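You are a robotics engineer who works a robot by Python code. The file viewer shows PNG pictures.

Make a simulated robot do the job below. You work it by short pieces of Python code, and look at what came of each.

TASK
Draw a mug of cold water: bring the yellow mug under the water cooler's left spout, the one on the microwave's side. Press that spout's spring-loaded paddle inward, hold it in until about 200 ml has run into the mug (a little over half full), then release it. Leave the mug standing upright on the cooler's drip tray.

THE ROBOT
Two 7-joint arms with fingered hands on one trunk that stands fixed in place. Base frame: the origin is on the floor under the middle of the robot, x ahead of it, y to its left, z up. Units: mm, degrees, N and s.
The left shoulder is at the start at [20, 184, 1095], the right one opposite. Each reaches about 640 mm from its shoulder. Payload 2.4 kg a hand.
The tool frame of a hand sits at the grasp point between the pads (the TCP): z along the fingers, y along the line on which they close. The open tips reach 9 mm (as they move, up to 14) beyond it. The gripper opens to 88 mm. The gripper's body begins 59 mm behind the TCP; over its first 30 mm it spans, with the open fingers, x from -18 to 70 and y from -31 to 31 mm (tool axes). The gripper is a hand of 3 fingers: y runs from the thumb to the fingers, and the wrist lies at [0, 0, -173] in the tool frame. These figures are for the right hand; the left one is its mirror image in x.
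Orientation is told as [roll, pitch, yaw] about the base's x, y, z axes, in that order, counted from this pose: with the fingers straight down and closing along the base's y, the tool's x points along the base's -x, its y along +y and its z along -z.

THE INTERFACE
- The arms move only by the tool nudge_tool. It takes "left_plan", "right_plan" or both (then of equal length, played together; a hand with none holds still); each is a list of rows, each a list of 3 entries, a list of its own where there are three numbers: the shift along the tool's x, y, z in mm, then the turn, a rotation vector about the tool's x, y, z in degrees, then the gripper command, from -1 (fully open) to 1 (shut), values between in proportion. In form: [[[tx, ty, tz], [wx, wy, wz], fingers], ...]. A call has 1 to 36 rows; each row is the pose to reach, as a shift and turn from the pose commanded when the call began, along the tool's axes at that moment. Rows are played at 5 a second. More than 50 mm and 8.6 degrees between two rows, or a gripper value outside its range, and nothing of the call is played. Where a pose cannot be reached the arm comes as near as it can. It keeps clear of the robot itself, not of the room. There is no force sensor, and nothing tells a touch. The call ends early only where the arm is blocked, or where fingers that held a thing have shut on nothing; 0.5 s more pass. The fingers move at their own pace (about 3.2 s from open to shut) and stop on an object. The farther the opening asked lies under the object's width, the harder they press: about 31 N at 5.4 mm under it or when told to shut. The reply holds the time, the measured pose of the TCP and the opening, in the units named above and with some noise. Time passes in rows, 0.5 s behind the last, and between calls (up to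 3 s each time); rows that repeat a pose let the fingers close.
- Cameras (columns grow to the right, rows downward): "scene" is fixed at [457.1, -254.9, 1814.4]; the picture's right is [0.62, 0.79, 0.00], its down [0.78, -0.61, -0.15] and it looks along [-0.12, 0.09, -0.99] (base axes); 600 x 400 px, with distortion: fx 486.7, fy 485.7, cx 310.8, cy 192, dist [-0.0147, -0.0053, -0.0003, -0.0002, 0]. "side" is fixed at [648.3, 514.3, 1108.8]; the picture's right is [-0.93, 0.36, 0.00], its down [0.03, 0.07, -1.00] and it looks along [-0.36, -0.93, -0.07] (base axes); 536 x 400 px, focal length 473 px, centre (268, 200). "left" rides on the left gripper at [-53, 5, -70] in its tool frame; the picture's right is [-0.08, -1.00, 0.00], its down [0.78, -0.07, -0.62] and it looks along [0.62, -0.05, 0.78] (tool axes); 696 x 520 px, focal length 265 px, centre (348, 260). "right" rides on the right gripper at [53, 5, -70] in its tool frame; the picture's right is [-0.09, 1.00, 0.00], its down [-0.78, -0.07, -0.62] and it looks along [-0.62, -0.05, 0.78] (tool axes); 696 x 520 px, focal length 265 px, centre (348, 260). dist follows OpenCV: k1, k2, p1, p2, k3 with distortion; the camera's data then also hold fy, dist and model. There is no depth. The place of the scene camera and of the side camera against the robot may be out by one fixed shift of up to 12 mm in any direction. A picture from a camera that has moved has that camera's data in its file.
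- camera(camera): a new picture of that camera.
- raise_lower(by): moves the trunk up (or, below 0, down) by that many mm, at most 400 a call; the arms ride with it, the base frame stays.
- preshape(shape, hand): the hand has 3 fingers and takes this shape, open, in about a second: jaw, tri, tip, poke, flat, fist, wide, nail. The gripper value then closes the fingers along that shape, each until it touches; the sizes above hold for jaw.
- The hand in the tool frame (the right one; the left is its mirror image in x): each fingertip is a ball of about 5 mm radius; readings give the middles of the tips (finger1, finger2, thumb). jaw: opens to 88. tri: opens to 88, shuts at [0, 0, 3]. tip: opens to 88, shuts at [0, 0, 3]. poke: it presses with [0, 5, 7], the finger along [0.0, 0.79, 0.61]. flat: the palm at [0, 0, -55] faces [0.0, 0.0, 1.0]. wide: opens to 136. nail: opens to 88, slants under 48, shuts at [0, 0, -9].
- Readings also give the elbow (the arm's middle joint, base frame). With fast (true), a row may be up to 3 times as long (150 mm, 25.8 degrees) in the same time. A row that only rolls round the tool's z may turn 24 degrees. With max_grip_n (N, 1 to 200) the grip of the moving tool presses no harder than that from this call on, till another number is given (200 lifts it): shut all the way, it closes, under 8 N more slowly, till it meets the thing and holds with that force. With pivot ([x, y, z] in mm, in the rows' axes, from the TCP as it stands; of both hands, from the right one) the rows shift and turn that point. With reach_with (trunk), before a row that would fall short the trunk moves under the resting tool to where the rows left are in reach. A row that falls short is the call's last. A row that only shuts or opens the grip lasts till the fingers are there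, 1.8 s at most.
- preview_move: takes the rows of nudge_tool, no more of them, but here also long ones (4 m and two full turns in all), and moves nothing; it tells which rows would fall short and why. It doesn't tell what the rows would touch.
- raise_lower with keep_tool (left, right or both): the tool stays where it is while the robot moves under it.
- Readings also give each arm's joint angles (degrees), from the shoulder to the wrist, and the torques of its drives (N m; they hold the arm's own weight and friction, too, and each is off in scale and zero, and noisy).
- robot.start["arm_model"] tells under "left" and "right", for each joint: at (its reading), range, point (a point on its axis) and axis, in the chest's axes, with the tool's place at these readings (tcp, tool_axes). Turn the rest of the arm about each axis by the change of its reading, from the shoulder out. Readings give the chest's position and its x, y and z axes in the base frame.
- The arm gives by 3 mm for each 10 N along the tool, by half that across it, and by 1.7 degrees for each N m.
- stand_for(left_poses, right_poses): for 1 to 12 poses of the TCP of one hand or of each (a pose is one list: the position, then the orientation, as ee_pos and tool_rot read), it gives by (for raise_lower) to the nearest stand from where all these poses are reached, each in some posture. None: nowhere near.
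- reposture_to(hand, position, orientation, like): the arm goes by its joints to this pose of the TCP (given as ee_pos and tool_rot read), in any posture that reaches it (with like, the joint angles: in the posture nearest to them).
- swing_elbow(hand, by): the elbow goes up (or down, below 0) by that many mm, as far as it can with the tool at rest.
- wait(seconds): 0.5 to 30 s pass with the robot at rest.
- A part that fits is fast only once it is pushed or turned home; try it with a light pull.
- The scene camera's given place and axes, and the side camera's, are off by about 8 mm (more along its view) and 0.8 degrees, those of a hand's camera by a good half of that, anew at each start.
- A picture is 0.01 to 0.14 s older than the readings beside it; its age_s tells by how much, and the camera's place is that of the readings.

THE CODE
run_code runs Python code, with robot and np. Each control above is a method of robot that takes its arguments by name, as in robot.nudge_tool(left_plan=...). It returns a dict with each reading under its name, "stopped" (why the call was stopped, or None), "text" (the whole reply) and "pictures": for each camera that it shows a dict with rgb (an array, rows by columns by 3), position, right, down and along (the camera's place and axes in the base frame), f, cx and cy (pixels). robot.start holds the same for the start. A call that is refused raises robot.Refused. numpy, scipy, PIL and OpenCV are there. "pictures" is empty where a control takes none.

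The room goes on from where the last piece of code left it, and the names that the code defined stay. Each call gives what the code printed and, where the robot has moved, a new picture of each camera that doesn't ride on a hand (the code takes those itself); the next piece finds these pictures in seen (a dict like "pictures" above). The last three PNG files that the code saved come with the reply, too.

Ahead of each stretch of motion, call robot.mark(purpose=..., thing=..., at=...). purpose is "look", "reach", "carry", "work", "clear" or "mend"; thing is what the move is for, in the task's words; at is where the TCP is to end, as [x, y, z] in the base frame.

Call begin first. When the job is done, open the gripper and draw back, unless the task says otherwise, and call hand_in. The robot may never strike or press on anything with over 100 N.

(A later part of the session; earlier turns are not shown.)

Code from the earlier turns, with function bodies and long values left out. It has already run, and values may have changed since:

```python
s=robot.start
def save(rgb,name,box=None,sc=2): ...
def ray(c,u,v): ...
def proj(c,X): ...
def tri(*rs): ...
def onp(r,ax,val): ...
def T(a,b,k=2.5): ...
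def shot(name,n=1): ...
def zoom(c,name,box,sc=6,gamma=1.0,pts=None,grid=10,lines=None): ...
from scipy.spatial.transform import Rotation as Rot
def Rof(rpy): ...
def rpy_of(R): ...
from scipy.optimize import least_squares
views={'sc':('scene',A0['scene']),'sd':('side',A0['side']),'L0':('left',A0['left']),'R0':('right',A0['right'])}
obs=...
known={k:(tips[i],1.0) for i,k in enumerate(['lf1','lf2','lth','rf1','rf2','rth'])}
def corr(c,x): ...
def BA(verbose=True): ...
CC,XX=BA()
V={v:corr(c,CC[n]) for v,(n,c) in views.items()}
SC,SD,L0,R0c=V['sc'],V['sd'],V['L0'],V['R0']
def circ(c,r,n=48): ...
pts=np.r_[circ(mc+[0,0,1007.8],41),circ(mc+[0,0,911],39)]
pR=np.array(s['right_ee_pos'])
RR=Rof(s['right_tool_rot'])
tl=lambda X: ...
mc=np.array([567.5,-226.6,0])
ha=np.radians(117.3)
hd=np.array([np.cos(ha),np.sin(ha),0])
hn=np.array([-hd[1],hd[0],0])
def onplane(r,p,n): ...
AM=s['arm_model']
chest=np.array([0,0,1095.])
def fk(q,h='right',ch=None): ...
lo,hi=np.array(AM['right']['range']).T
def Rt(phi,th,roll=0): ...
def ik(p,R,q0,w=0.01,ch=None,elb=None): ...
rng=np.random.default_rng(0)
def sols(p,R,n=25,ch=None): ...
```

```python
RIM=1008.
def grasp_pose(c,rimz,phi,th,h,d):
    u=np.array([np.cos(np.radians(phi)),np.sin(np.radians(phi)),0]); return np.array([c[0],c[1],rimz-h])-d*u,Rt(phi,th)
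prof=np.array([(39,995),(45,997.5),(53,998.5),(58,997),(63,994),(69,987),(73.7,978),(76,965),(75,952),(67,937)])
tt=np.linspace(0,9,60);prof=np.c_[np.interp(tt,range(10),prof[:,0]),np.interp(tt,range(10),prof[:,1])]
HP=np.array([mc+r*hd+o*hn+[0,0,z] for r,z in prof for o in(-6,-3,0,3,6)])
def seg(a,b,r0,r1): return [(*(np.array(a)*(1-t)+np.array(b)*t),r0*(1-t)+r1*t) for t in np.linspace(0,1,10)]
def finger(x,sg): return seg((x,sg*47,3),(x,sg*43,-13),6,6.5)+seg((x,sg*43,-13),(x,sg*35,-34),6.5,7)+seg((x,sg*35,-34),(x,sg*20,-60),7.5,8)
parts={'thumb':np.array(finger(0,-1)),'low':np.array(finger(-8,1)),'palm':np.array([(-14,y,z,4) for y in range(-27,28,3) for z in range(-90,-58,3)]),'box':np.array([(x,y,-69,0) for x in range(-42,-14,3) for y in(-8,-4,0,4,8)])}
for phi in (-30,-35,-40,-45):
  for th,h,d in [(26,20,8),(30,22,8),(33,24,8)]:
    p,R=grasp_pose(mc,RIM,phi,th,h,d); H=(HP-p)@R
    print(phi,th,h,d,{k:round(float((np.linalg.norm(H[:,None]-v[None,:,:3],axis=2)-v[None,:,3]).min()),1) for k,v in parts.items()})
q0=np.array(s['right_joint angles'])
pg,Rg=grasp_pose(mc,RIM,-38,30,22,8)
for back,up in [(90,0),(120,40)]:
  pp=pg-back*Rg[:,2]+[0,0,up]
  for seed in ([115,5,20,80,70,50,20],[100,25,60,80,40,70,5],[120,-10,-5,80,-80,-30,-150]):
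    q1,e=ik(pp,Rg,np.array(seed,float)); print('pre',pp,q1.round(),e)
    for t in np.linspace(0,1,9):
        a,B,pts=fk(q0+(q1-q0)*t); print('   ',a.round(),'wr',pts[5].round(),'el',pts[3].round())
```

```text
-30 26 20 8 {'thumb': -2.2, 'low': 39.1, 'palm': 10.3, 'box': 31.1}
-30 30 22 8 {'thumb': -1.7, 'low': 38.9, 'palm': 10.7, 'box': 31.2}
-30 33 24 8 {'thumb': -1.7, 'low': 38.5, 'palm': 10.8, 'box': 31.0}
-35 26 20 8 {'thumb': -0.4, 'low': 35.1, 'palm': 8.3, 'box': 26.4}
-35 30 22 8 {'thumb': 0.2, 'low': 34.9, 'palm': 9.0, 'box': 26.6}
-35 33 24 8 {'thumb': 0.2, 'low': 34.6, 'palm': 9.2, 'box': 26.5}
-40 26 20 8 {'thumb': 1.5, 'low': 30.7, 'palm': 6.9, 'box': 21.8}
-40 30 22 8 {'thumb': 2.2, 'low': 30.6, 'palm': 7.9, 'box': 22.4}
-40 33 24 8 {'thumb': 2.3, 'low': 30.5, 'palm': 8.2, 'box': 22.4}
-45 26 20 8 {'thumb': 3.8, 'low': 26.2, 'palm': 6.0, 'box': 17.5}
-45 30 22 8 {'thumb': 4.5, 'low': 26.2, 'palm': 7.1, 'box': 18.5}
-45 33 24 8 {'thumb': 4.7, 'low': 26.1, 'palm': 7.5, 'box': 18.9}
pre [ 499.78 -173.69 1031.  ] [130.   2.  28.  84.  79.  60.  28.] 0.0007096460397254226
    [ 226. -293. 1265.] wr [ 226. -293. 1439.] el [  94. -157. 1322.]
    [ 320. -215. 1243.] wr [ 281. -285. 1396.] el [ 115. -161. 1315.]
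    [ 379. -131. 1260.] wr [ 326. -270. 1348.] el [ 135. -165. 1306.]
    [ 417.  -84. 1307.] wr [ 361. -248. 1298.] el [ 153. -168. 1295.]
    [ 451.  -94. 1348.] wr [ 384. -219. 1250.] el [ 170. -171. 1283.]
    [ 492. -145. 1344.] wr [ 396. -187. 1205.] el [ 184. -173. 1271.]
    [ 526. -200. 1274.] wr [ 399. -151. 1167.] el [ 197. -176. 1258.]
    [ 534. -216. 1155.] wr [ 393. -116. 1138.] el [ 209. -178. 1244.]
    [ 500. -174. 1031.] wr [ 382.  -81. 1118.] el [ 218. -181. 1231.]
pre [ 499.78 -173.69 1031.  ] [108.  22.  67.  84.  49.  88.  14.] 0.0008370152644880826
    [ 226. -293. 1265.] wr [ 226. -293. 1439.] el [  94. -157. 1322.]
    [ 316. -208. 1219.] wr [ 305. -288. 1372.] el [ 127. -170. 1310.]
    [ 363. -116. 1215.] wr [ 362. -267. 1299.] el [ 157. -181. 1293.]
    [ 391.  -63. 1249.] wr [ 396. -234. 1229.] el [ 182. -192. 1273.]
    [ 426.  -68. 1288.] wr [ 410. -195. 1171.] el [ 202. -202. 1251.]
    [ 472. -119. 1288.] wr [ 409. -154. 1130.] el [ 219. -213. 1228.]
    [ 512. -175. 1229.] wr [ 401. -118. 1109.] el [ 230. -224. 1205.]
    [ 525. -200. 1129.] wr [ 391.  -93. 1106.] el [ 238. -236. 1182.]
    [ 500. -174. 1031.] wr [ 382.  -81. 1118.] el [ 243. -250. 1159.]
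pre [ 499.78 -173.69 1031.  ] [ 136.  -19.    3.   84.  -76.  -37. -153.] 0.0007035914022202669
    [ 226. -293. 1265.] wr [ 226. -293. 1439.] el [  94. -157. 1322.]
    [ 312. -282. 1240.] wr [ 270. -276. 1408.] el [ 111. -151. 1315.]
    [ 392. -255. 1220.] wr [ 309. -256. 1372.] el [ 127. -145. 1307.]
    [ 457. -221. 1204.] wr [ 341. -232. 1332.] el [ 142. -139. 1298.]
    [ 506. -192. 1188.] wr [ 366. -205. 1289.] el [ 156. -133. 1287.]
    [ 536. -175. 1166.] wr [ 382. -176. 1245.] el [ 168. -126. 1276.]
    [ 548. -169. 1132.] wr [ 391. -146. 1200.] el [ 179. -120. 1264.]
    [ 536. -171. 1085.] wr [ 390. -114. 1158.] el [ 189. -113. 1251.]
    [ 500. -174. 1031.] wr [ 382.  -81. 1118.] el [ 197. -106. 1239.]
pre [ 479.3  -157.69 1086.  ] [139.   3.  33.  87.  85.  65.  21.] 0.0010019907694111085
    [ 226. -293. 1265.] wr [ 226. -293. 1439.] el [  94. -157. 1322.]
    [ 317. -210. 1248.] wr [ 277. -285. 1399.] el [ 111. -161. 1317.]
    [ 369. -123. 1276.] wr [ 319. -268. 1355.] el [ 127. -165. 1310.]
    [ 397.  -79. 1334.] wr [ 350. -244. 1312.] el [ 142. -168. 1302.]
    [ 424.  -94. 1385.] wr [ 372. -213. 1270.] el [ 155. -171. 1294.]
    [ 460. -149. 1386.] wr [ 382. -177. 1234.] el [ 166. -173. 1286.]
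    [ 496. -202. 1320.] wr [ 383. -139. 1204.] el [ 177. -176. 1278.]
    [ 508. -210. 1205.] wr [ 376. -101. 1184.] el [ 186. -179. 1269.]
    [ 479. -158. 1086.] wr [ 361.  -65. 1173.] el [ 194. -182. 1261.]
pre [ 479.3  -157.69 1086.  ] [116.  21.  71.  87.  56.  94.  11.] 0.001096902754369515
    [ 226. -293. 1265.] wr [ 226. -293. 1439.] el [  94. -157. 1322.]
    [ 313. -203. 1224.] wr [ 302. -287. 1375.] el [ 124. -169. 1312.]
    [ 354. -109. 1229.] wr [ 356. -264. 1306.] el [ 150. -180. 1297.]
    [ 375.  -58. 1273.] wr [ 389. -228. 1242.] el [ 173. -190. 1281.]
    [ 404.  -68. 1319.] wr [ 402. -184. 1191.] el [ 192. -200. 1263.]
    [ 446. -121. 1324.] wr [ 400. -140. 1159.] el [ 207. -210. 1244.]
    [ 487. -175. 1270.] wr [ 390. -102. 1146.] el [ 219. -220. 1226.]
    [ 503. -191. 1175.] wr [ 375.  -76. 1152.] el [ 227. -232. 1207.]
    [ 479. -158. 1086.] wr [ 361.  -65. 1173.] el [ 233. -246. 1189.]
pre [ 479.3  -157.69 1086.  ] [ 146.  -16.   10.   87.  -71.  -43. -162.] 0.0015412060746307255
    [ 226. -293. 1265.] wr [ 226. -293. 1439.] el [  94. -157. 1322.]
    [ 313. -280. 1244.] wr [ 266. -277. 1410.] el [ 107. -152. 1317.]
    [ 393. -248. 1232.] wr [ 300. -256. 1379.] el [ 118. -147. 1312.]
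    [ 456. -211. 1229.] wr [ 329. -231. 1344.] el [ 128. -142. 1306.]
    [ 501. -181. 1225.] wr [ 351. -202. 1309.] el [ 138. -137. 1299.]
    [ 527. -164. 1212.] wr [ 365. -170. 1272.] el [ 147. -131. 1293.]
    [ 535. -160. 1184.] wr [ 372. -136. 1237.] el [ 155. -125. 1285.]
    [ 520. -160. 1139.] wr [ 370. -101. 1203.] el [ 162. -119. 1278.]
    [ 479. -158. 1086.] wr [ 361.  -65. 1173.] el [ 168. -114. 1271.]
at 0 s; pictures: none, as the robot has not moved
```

```python
PHI,TH,HH,DD=-44,30,22,8
pg,Rg=grasp_pose(mc,RIM,PHI,TH,HH,DD)
pp=pg-85*Rg[:,2]
q1,e=ik(pp,Rg,np.array([125,0,30,75,-100,-60,-160.]),elb=np.array([228,-175,1215.]));print(q1,e)
for t in np.linspace(0,1,9):
    a,B,pts=fk(q0+(q1-q0)*t); print('   ',a.round(),'wr',pts[5].round(),'el',pts[3].round())
print(ik(pg,Rg,q1))
def st(r):
    global last
    last=r
    print('t',r['time_s'],'stop',r['stopped'],'pos',r['right_ee_pos'],'rot',r['right_tool_rot'],'open',r['right_opening'],'\n q',r['right_joint angles'],'tq',r['right_joint torques'],'el',r['right_elbow'],'chest',r['chest position'],'\n tips',r['right_fingertips'])
assert e<0.5
robot.mark(purpose='reach',thing='yellow mug',at=pg.round(1).tolist())
r=robot.reposture_to(hand='right',position=pp.tolist(),orientation=rpy_of(Rg).tolist(),like=q1.tolist())
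print(r['text']);st(r);print(pp,rpy_of(Rg))
R1=shot('right',3);R1c=corr(R1,CC['right'])
pts=np.r_[circ(mc+[0,0,RIM],39.5),circ(mc+[0,0,913],38),HP[2::15]]
zoom(R1c,'a.png',(0,0,696,520),sc=2,pts=pts,grid=20,gamma=0.8)
```

```text
[ 124.1     0.23   31.25   73.73  -98.29  -66.8  -155.95] 0.003601807910388425
    [ 226. -293. 1265.] wr [ 226. -293. 1439.] el [  94. -157. 1322.]
    [ 328. -290. 1229.] wr [ 286. -280. 1396.] el [ 118. -160. 1313.]
    [ 421. -262. 1198.] wr [ 335. -260. 1349.] el [ 141. -162. 1302.]
    [ 493. -222. 1176.] wr [ 372. -234. 1299.] el [ 161. -164. 1289.]
    [ 543. -188. 1159.] wr [ 397. -203. 1249.] el [ 179. -166. 1275.]
    [ 571. -169. 1139.] wr [ 410. -169. 1204.] el [ 195. -167. 1260.]
    [ 575. -165. 1110.] wr [ 414. -134. 1166.] el [ 209. -168. 1244.]
    [ 554. -169. 1070.] wr [ 410.  -99. 1136.] el [ 220. -170. 1227.]
    [ 509. -170. 1029.] wr [ 401.  -66. 1115.] el [ 230. -172. 1211.]
(array([ 107.97,    2.4 ,   28.44,   49.44, -100.25,  -57.56, -167.2 ]), np.float64(0.003566600200295207))
time_s: 3.6
left_ee_pos: [276.1, -18.3, 1203.9]
left_tool_rot: [0.0, 0.0, 0.0]
left_opening: 88.0
left_shape: jaw
left_fingertips: [[-7.9, 48.7, 2.3], [8.1, 48.7, 3.7], [0.5, -50.6, 2.6]]
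left_joint angles: [138.4, -1.2, 89.0, 55.9, 133.7, 113.4, -23.8]
left_joint torques: [5.79, 1.63, 1.19, -1.68, 0.02, 0.06, -0.02]
left_elbow: [177.3, 153.6, 1272.6]
right_ee_pos: [509.1, -169.9, 1027.1]
right_tool_rot: [0.2, 59.8, 136.1]
right_opening: 88.1
right_shape: jaw
right_fingertips: [[8.2, 49.1, 4.5], [-7.5, 49.3, 4.2], [-0.1, -50.0, 2.8]]
right_joint angles: [125.6, -2.2, 27.2, 73.6, -94.2, -63.9, -156.0]
right_joint torques: [9.48, 0.49, 0.96, -2.28, -0.09, -0.17, -0.03]
right_elbow: [227.0, -165.5, 1212.6]
trunk travel left (down, up): [-308.0, 522.0]
chest position: [-0.2, -0.2, 1095.2]
chest axes: [[1.0, 0.0, -0.0003], [0.0, 1.0, 0.0001], [0.0003, -0.0001, 1.0]]
t 3.6 stop None pos [509.1, -169.9, 1027.1] rot [0.2, 59.8, 136.1] open 88.1 
 q [125.6, -2.2, 27.2, 73.6, -94.2, -63.9, -156.0] tq [9.48, 0.49, 0.96, -2.28, -0.09, -0.17, -0.03] el [227.0, -165.5, 1212.6] chest [-0.2, -0.2, 1095.2] 
 tips [[8.2, 49.1, 4.5], [-7.5, 49.3, 4.2], [-0.1, -50.0, 2.8]]
[ 508.79 -169.91 1028.5 ] [  0.  60. 136.]
at 4 s; pictures: scene, side, a.png
```

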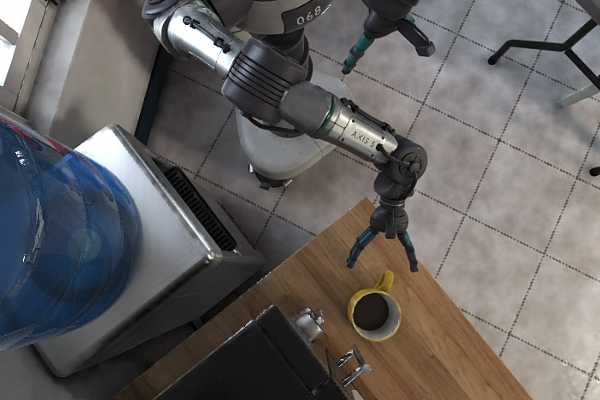

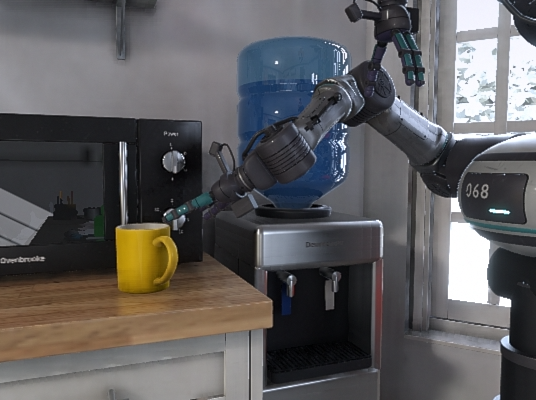

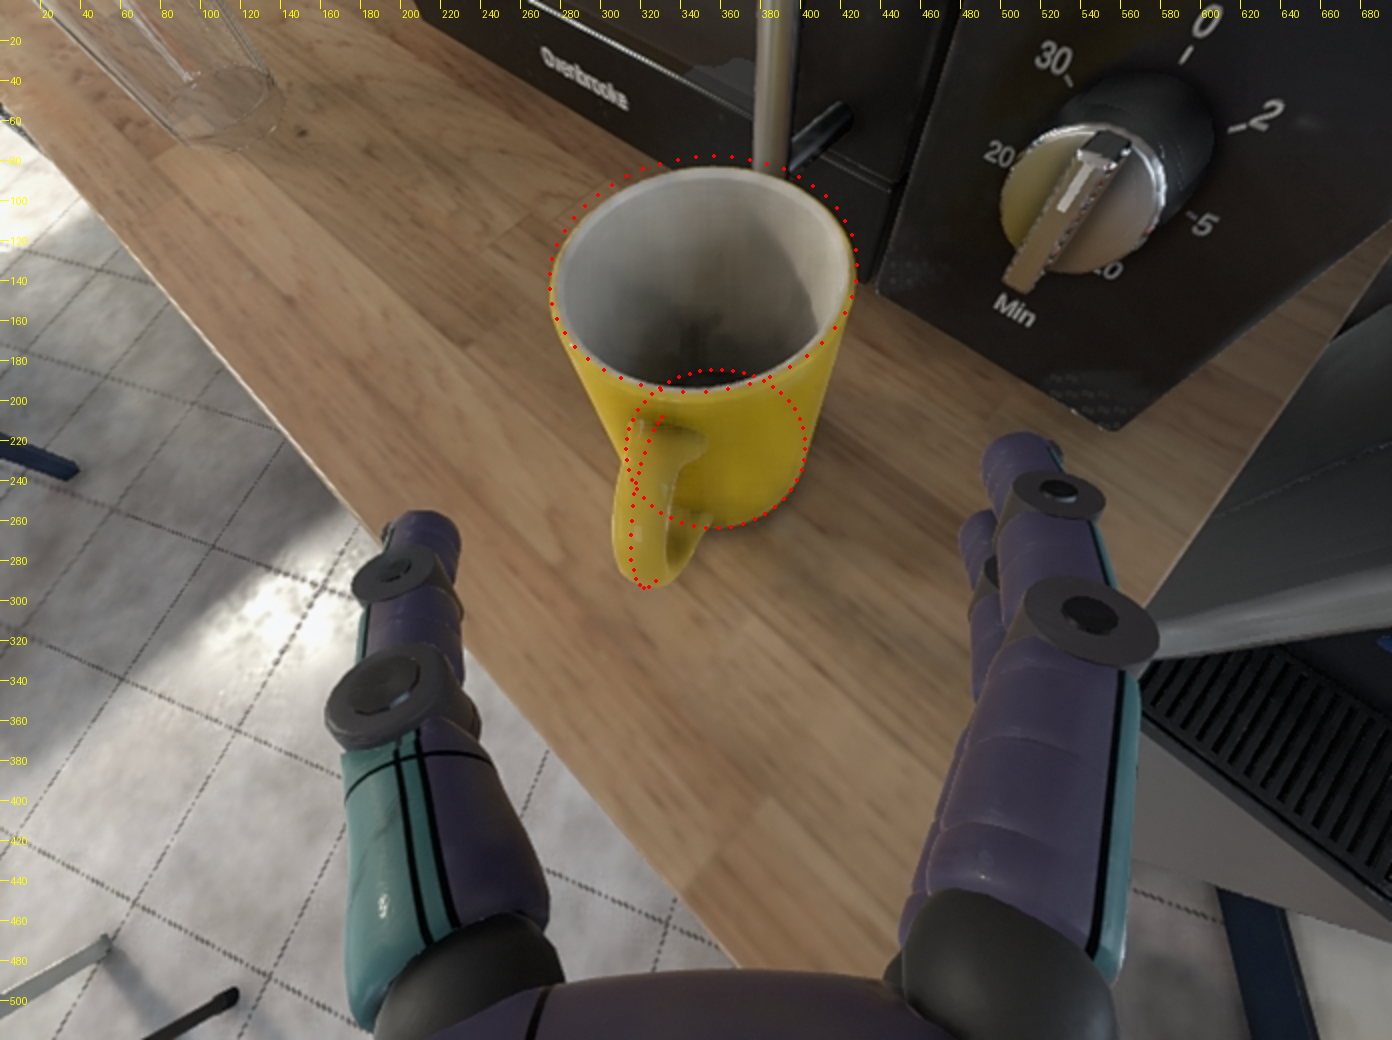

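```python
S1=shot('scene',3);D1=shot('side',3)
def tipsw(r): return np.array(r['right_ee_pos'])+np.array(r['right_fingertips'])@Rof(r['right_tool_rot']).T
t1=tipsw(last)
zoom(corr(S1,CC['scene']),'a.png',(330,190,450,350),sc=7,pts=t1,gamma=0.7)
zoom(corr(D1,CC['side']),'b.png',(140,130,290,250),sc=8,pts=t1,gamma=0.6)
zoom(R1c,'c.png',(260,70,440,300),sc=5,gamma=0.8)
```

```text
at 4 s; pictures: a.png, b.png, c.png
```

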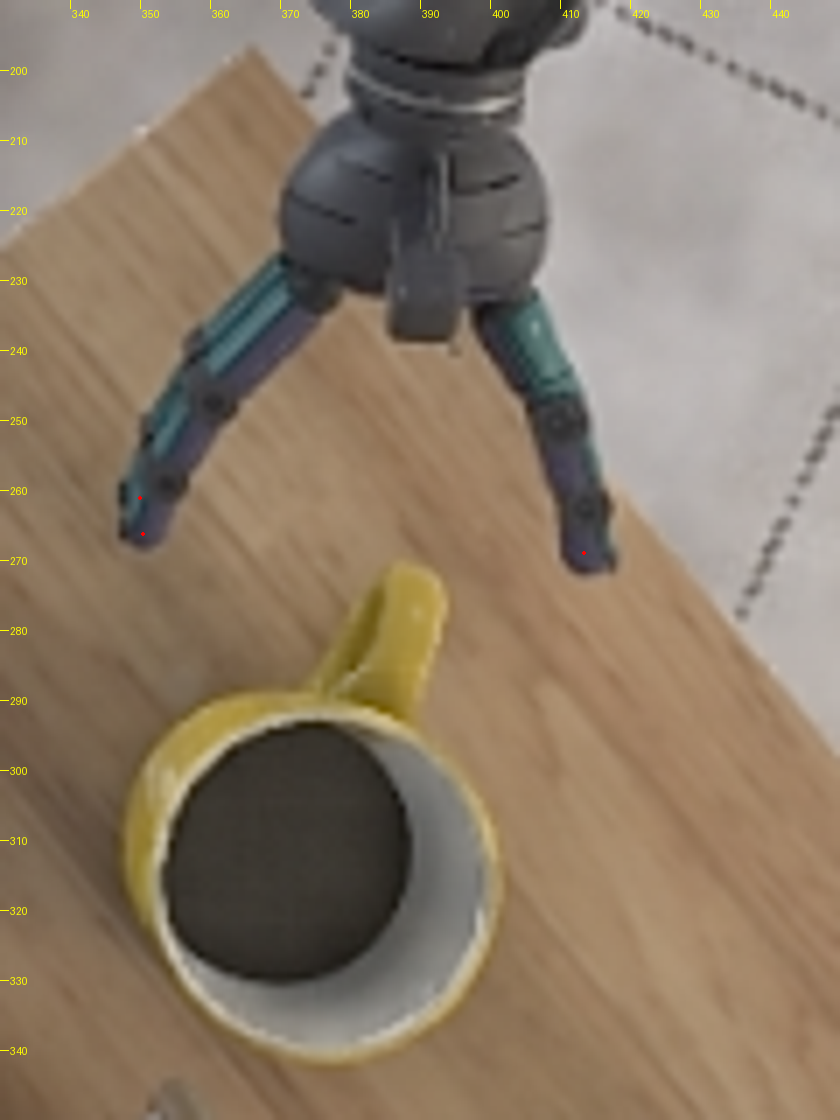

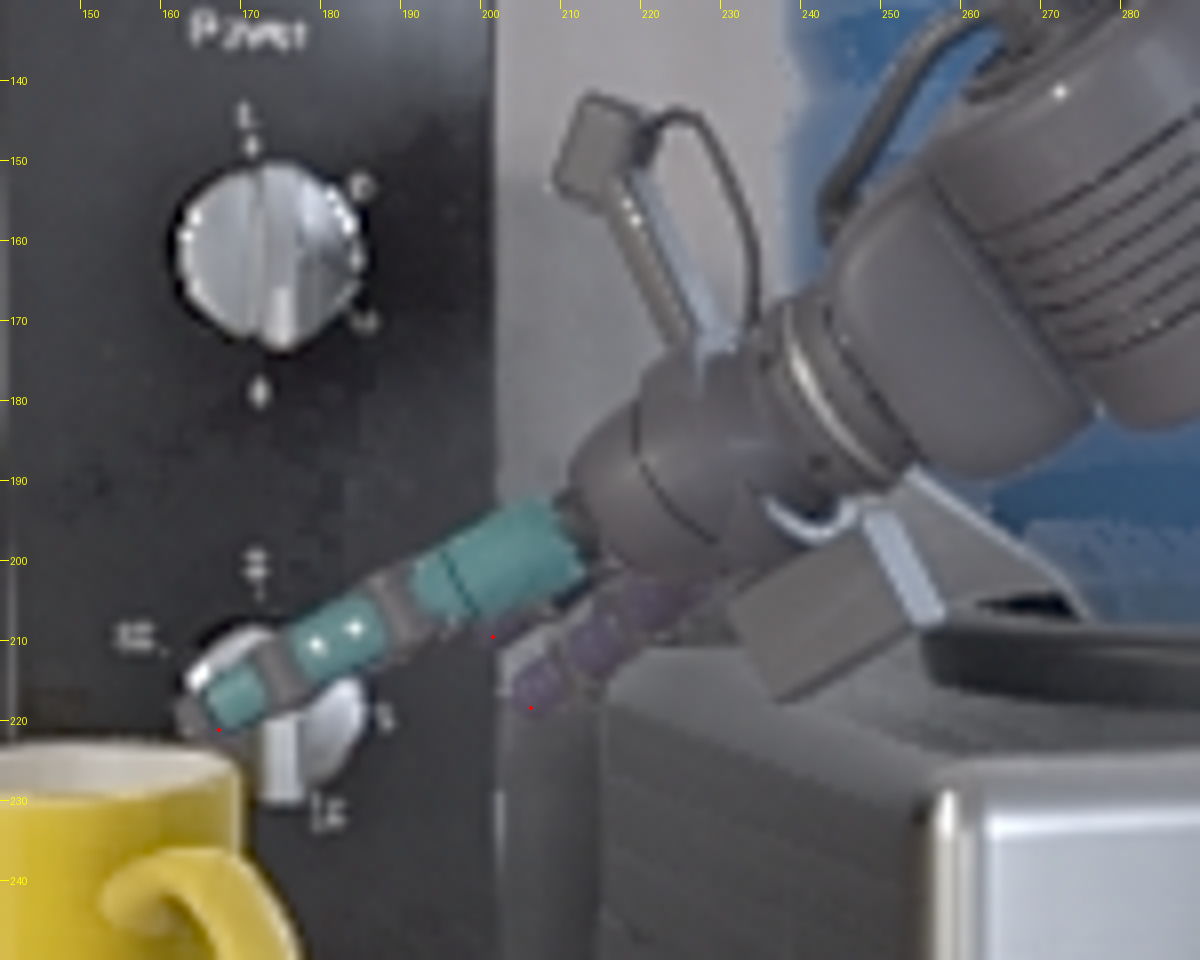

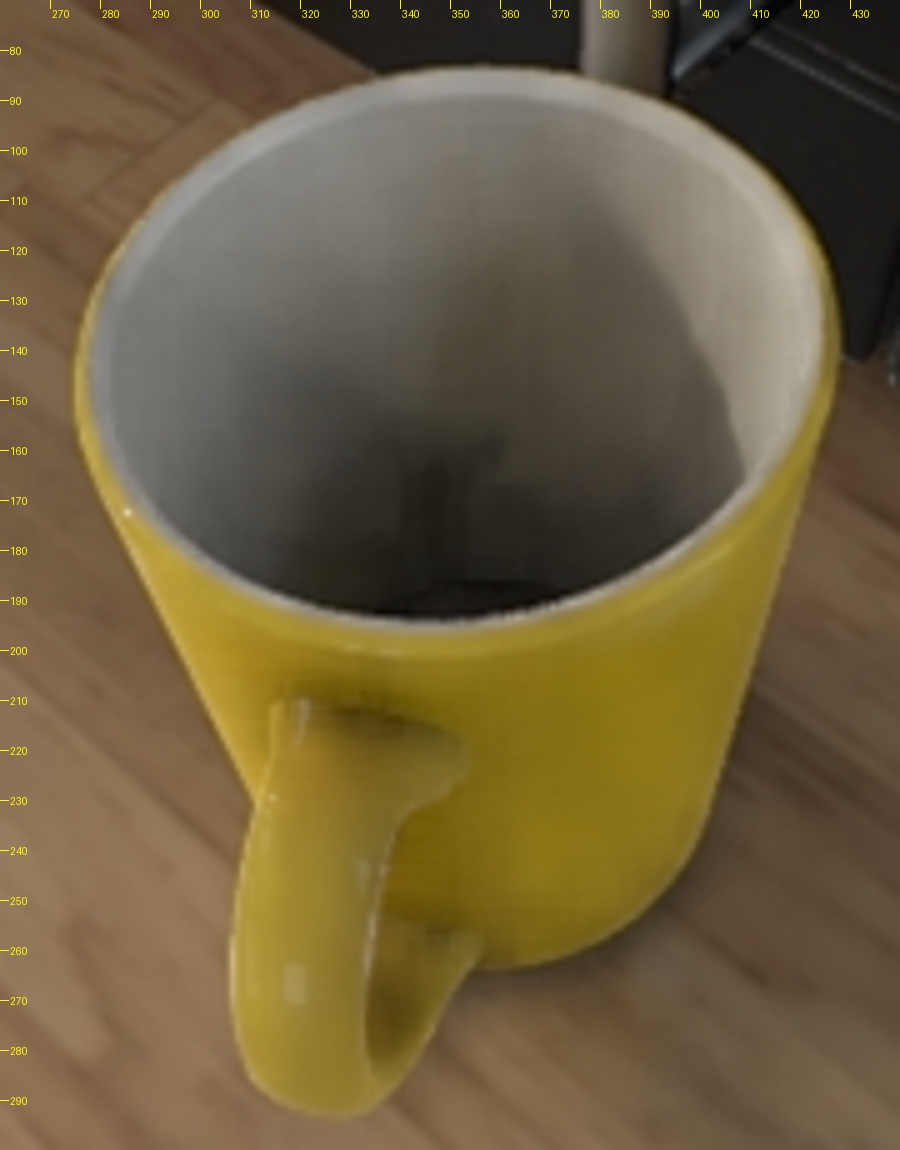

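```python
views['R1']=('right',R1)
obs['mwbot']['R1']=(558,215.8,1.5)
obs['t1a']={'sc':(350.3,265.2),'sd':(202,207,1.2)};obs['t1b']={'sd':(207,215.5)};obs['t1c']={'sc':(413.7,268.6),'sd':(166.2,219.2)}
for k,t in zip(['t1a','t1b','t1c'],t1): known[k]=(t,1.0)
CC,XX=BA(False);print(CC,{k:XX[k] for k in('rim','ctop','mwbot','pbl','pbr','spl','trayBR')})
V={v:corr(c,CC[n]) for v,(n,c) in views.items()}
SC,SD,L0,R0c,R1c=V['sc'],V['sd'],V['L0'],V['R0'],V['R1']
rimpx=np.array([(490,66),(380,76),(280,116),(200,172),(130,247),(90,345),(95,440),(140,517),(230,590),(330,624),(430,634),(530,624),(640,587),(740,517),(805,425),(826,320),(800,220),(740,147),(660,98),(580,74)])/5+[260,70]
def fitc(c,px,z):
    X=np.array([onplane(ray(c,*uv),[0,0,z],np.array([0,0,1.])) for uv in px])[:,:2]
    o=least_squares(lambda a:np.linalg.norm(X-a[:2],axis=1)-a[2],[*X.mean(0),38]); return o.x,o.fun.std()
for z in (1002,1004,1006,1008): print(z,fitc(R1c,rimpx,z))
scpx=np.array([(330,716),(250,730),(185,785),(157,870),(180,965),(250,1035),(330,1053),(410,1030),(470,970),(492,885),(465,795),(405,737)])/7+[330,190]
print('scene',fitc(SC,scpx,1006))
botpx=np.array([(310,722),(230,745),(163,850),(190,945),(280,982),(370,945),(412,850),(385,765)])/7+[330,190]
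for z in (915,920,925): print('inner bottom',z,fitc(SC,botpx[3:],z), onp(ray(R1c,359,185.7),2,z), np.linalg.norm(onp(ray(R1c,359,185.7),2,z)[:2]-mc[:2]))
for uv in [(274.8,147),(428.3,136)]: print(onp(ray(R1c,*uv),2,1004))
```

```text
{'scene': array([-12.12,  -1.49,  17.95,   0.44,   0.02,   0.37]), 'side': array([-5.03,  5.62,  5.31, -0.28,  0.25, -0.25]), 'left': array([ 4.38, -1.15,  0.82, -0.68, -0.34,  0.26]), 'right': array([-3.13, -4.98, -0.29, -0.06, -0.11,  0.05])} {'rim': array([ 568.78, -226.8 , 1004.97]), 'ctop': array([ 406.11, -100.38,  908.84]), 'mwbot': array([ 452.49, -325.35,  924.85]), 'pbl': array([ 244.68, -446.98,  761.84]), 'pbr': array([ 224.55, -444.08,  761.89]), 'spl': array([ 231.04, -422.93,  809.51]), 'trayBR': array([  57.54, -472.53,  668.17])}
1002 (array([ 571.12, -229.33,   39.94]), np.float64(0.4116191634346919))
1004 (array([ 569.58, -227.88,   39.2 ]), np.float64(0.4040592158298456))
1006 (array([ 568.03, -226.42,   38.47]), np.float64(0.39649926822500314))
1008 (array([ 566.49, -224.96,   37.74]), np.float64(0.38893932062013953))
scene (array([ 568.58, -227.  ,   37.65]), np.float64(0.245505498890616))
inner bottom 915 (array([ 568.21, -225.98,   33.68]), np.float64(0.10283520928664586)) [ 591.3 -253.8  915. ] 36.14249576329779
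inner bottom 920 (array([ 567.52, -226.19,   33.49]), np.float64(0.10225215734843437)) [ 588.7 -251.2  920. ] 32.47460546334631
inner bottom 925 (array([ 566.83, -226.39,   33.3 ]), np.float64(0.10166910541024064)) [ 586.  -248.5  925. ] 28.668100739323492
[ 595.2 -195.9 1004. ]
[ 537.5 -252.5 1004. ]
at 4 s; pictures: none, as the robot has not moved
```

```python
mc=np.array([568.7,-227.1,0]);RIM=1005.
cmd=[pp.copy(),Rg.copy()]
def rows_of(poses):
    p0,R0_=cmd
    return [[((np.array(p)-p0)@R0_).tolist(),Rot.from_matrix(R0_.T@R).as_rotvec(degrees=True).tolist(),float(g)] for p,R,g in poses]
def go(poses,quiet=False,**kw):
    r=robot.nudge_tool(right_plan=rows_of(poses),**kw)
    cmd[0],cmd[1]=np.array(poses[-1][0],float),poses[-1][1]
    global last; last=r
    if not quiet: st(r); print(' cmd',cmd[0],rpy_of(cmd[1]))
    if r['stopped']: print(r['text'])
    return r
def ease(n): 
    t=np.arange(1,n+1)/n; return 0.5-0.5*np.cos(np.pi*t)
pg,Rg=grasp_pose(mc,RIM,PHI,TH,HH-0.7,DD)
poses=[(pp+(pg-pp)*t,Rg,-1) for t in ease(8)]
print(robot.preview_move(right_plan=rows_of(poses))['text'])
robot.mark(purpose='reach',thing='yellow mug',at=pg.round(1).tolist())
r=go(poses)
print(r['pictures'].keys())
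R2=shot('right',3);R2c=corr(R2,CC['right'])
zoom(R2c,'a.png',(0,0,696,520),sc=2,pts=circ(mc+[0,0,RIM],38.5),grid=20,gamma=0.8)
zoom(shot('scene',2),'b.png',(310,240,430,360),sc=7,gamma=0.7)
zoom(shot('side',2),'c.png',(90,160,240,310),sc=7,gamma=0.6)
```

```text
every row is in reach
right fingertips at the last pose, as now bent (base frame): [[534.0, -262.0, 989.0], [529.0, -256.0, 975.0], [600.0, -187.0, 982.0]]
t 5.5 stop None pos [563.9, -219.6, 983.9] rot [0.0, 59.8, 135.7] open 88.1 
 q [108.2, -0.2, 23.2, 47.8, -94.5, -55.2, -167.7] tq [10.71, 0.62, 0.32, -2.18, -0.17, 0.0, 0.0] el [254.6, -172.2, 1145.0] chest [-0.2, -0.1, 1095.3] 
 tips [[8.4, 49.3, 2.8], [-7.5, 49.3, 4.2], [-0.1, -50.0, 2.8]]
 cmd [ 562.95 -221.54  983.7 ] [  0.  60. 136.]
dict_keys([])
at 6 s; pictures: scene, side, a.png, b.png, c.png
```

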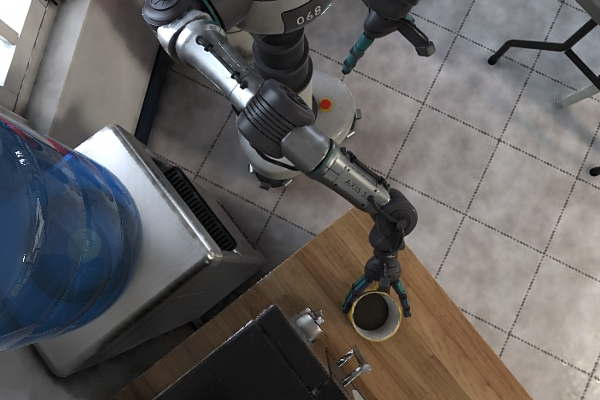

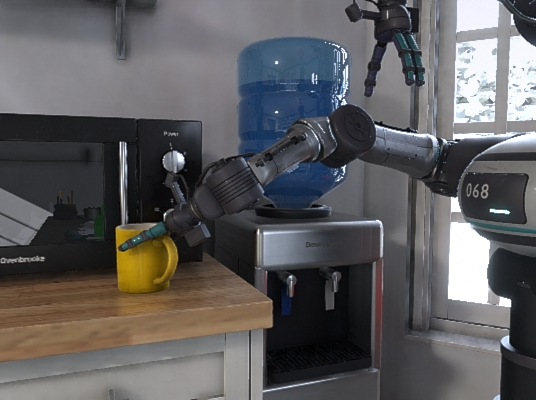

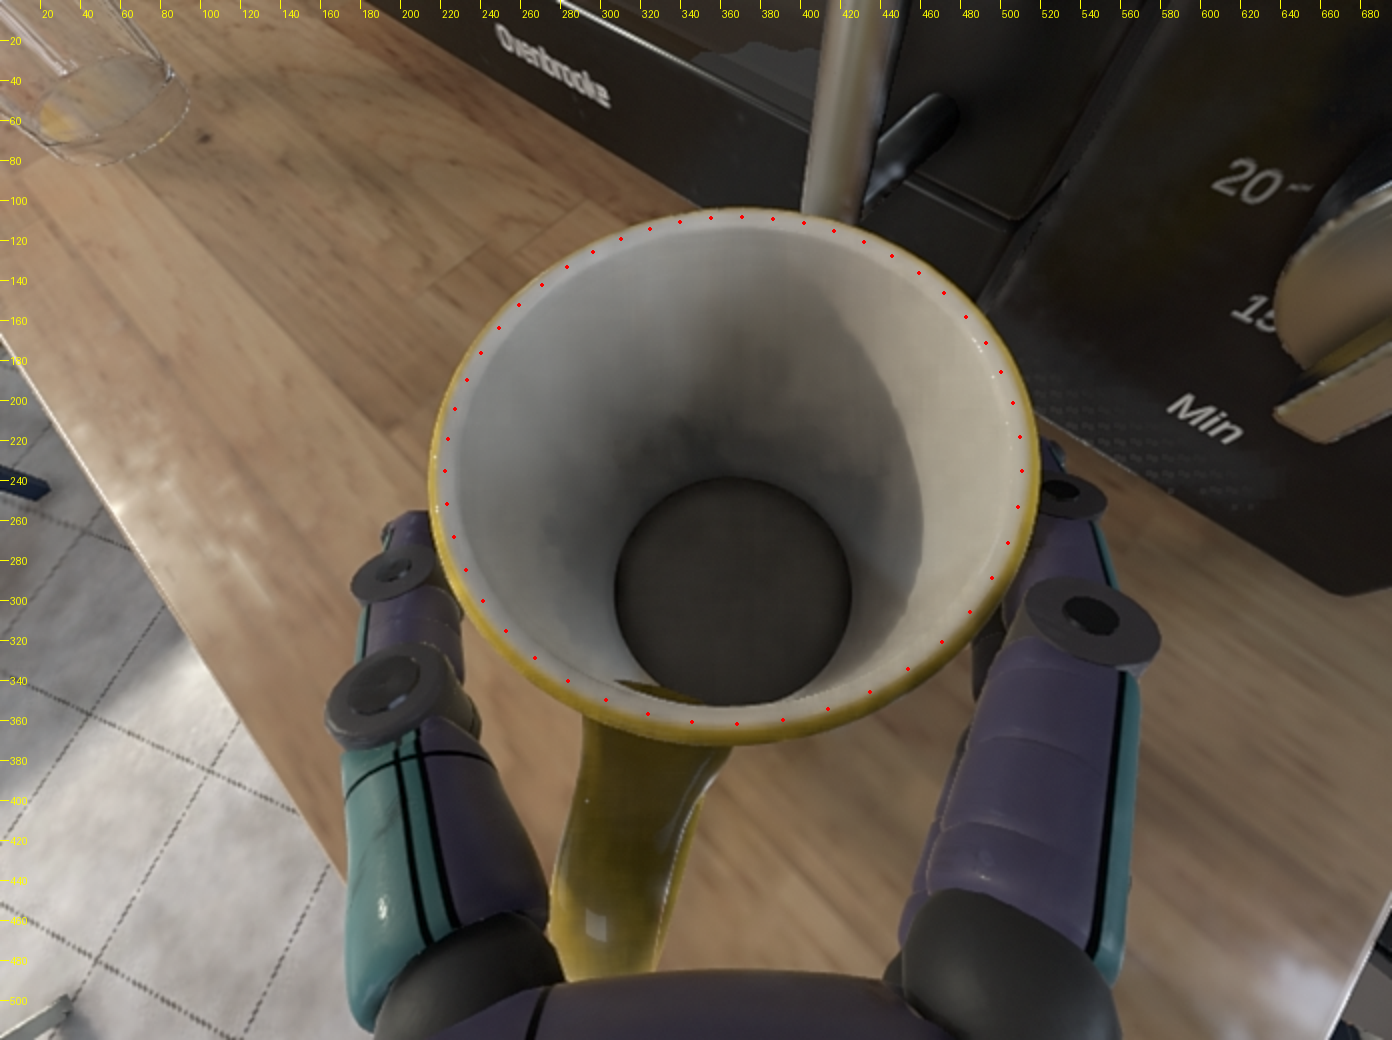

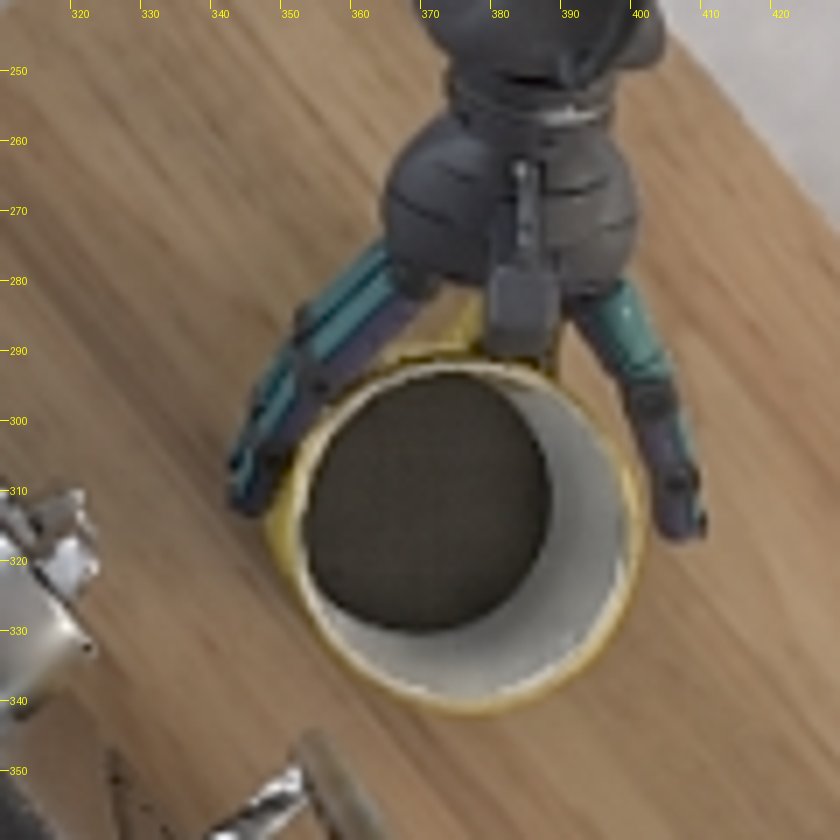

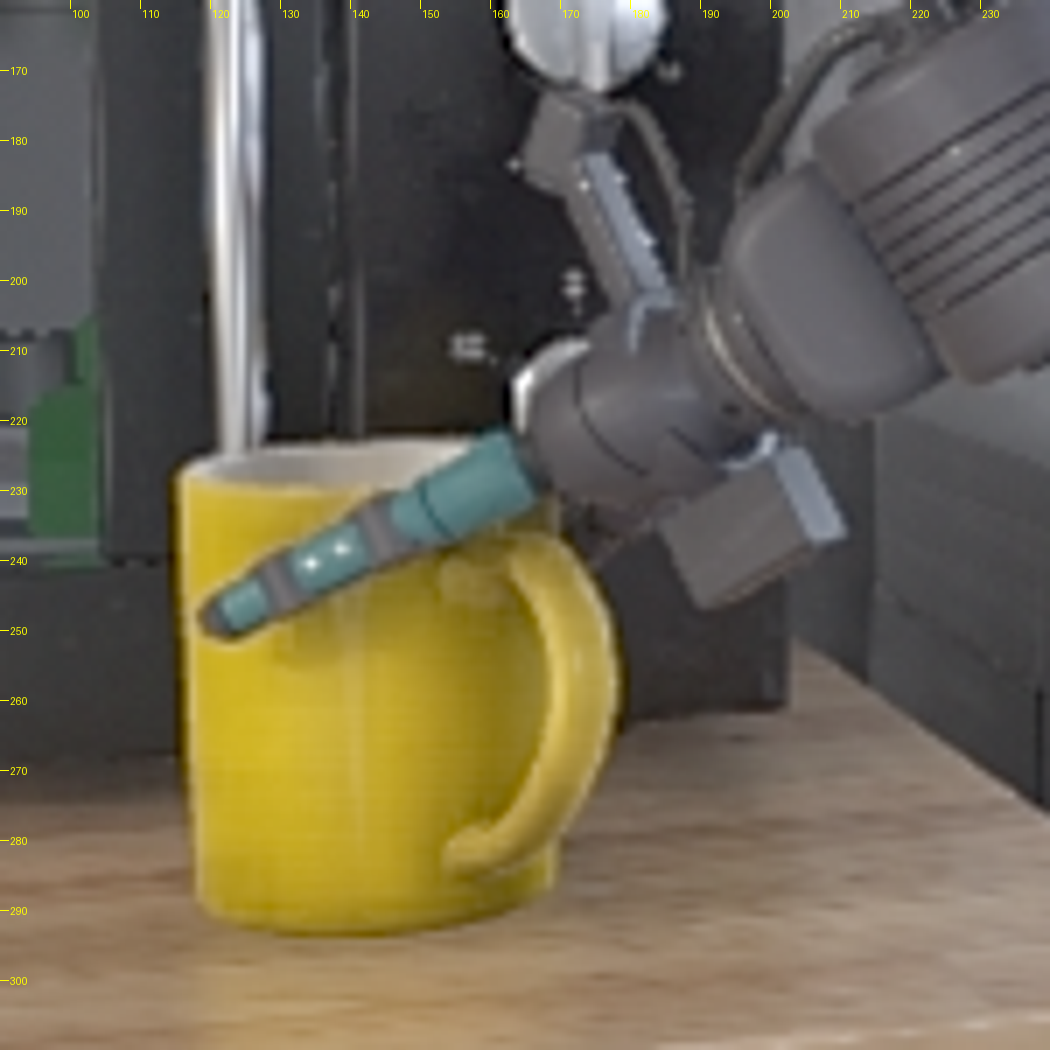

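```python
r=go([(pg+1.0*Rg[:,1],Rg,-1+0.12),(pg+1.0*Rg[:,1],Rg,1)])
print(r['text'])
R3=shot('right',3);R3c=corr(R3,CC['right'])
zoom(R3c,'a.png',(0,0,696,520),sc=2,pts=circ(mc+[0,0,RIM],38.5),grid=20,gamma=0.8)
zoom(shot('scene',2),'b.png',(310,240,430,360),sc=7,gamma=0.7)
zoom(shot('side',2),'c.png',(90,160,240,310),sc=7,gamma=0.6)
```

```text
t 6.9 stop None pos [562.7, -221.8, 982.8] rot [0.1, 59.8, 135.8] open 77.6 
 q [108.5, 0.1, 22.9, 48.8, -94.8, -55.1, -167.1] tq [12.49, -0.03, 0.43, -2.21, -0.16, -0.22, 0.04] el [255.0, -173.3, 1148.5] chest [-0.1, -0.1, 1095.3] 
 tips [[8.3, 43.2, 5.0], [-7.8, 42.0, 4.7], [0.4, -39.6, 4.6]]
 cmd [ 562.25 -222.26  983.7 ] [  0.  60. 136.]
time_s: 6.9
left_ee_pos: [276.3, -18.2, 1203.9]
left_tool_rot: [0.0, 0.0, 0.0]
left_opening: 88.0
left_shape: jaw
left_fingertips: [[-7.9, 48.7, 2.3], [8.1, 48.7, 3.7], [0.5, -50.6, 2.6]]
left_joint angles: [138.4, -1.2, 89.0, 55.9, 133.7, 113.4, -23.8]
left_joint torques: [5.4, 2.08, 1.18, -1.47, 0.01, 0.0, 0.0]
left_elbow: [177.3, 153.6, 1272.6]
right_ee_pos: [562.7, -221.8, 982.8]
right_tool_rot: [0.1, 59.8, 135.8]
right_opening: 77.6
right_shape: jaw
right_fingertips: [[8.3, 43.2, 5.0], [-7.8, 42.0, 4.7], [0.4, -39.6, 4.6]]
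right_joint angles: [108.5, 0.1, 22.9, 48.8, -94.8, -55.1, -167.1]
right_joint torques: [12.49, -0.03, 0.43, -2.21, -0.16, -0.22, 0.04]
right_elbow: [255.0, -173.3, 1148.5]
right joints allow a turn about the tool's z of: [340.0, 0.0]
trunk travel left (down, up): [-308.0, 522.0]
chest position: [-0.1, -0.1, 1095.3]
chest axes: [[1.0, 0.0, -0.0004], [0.0, 1.0, 0.0], [0.0004, 0.0, 1.0]]
at 7 s; pictures: scene, side, a.png, b.png, c.png
```

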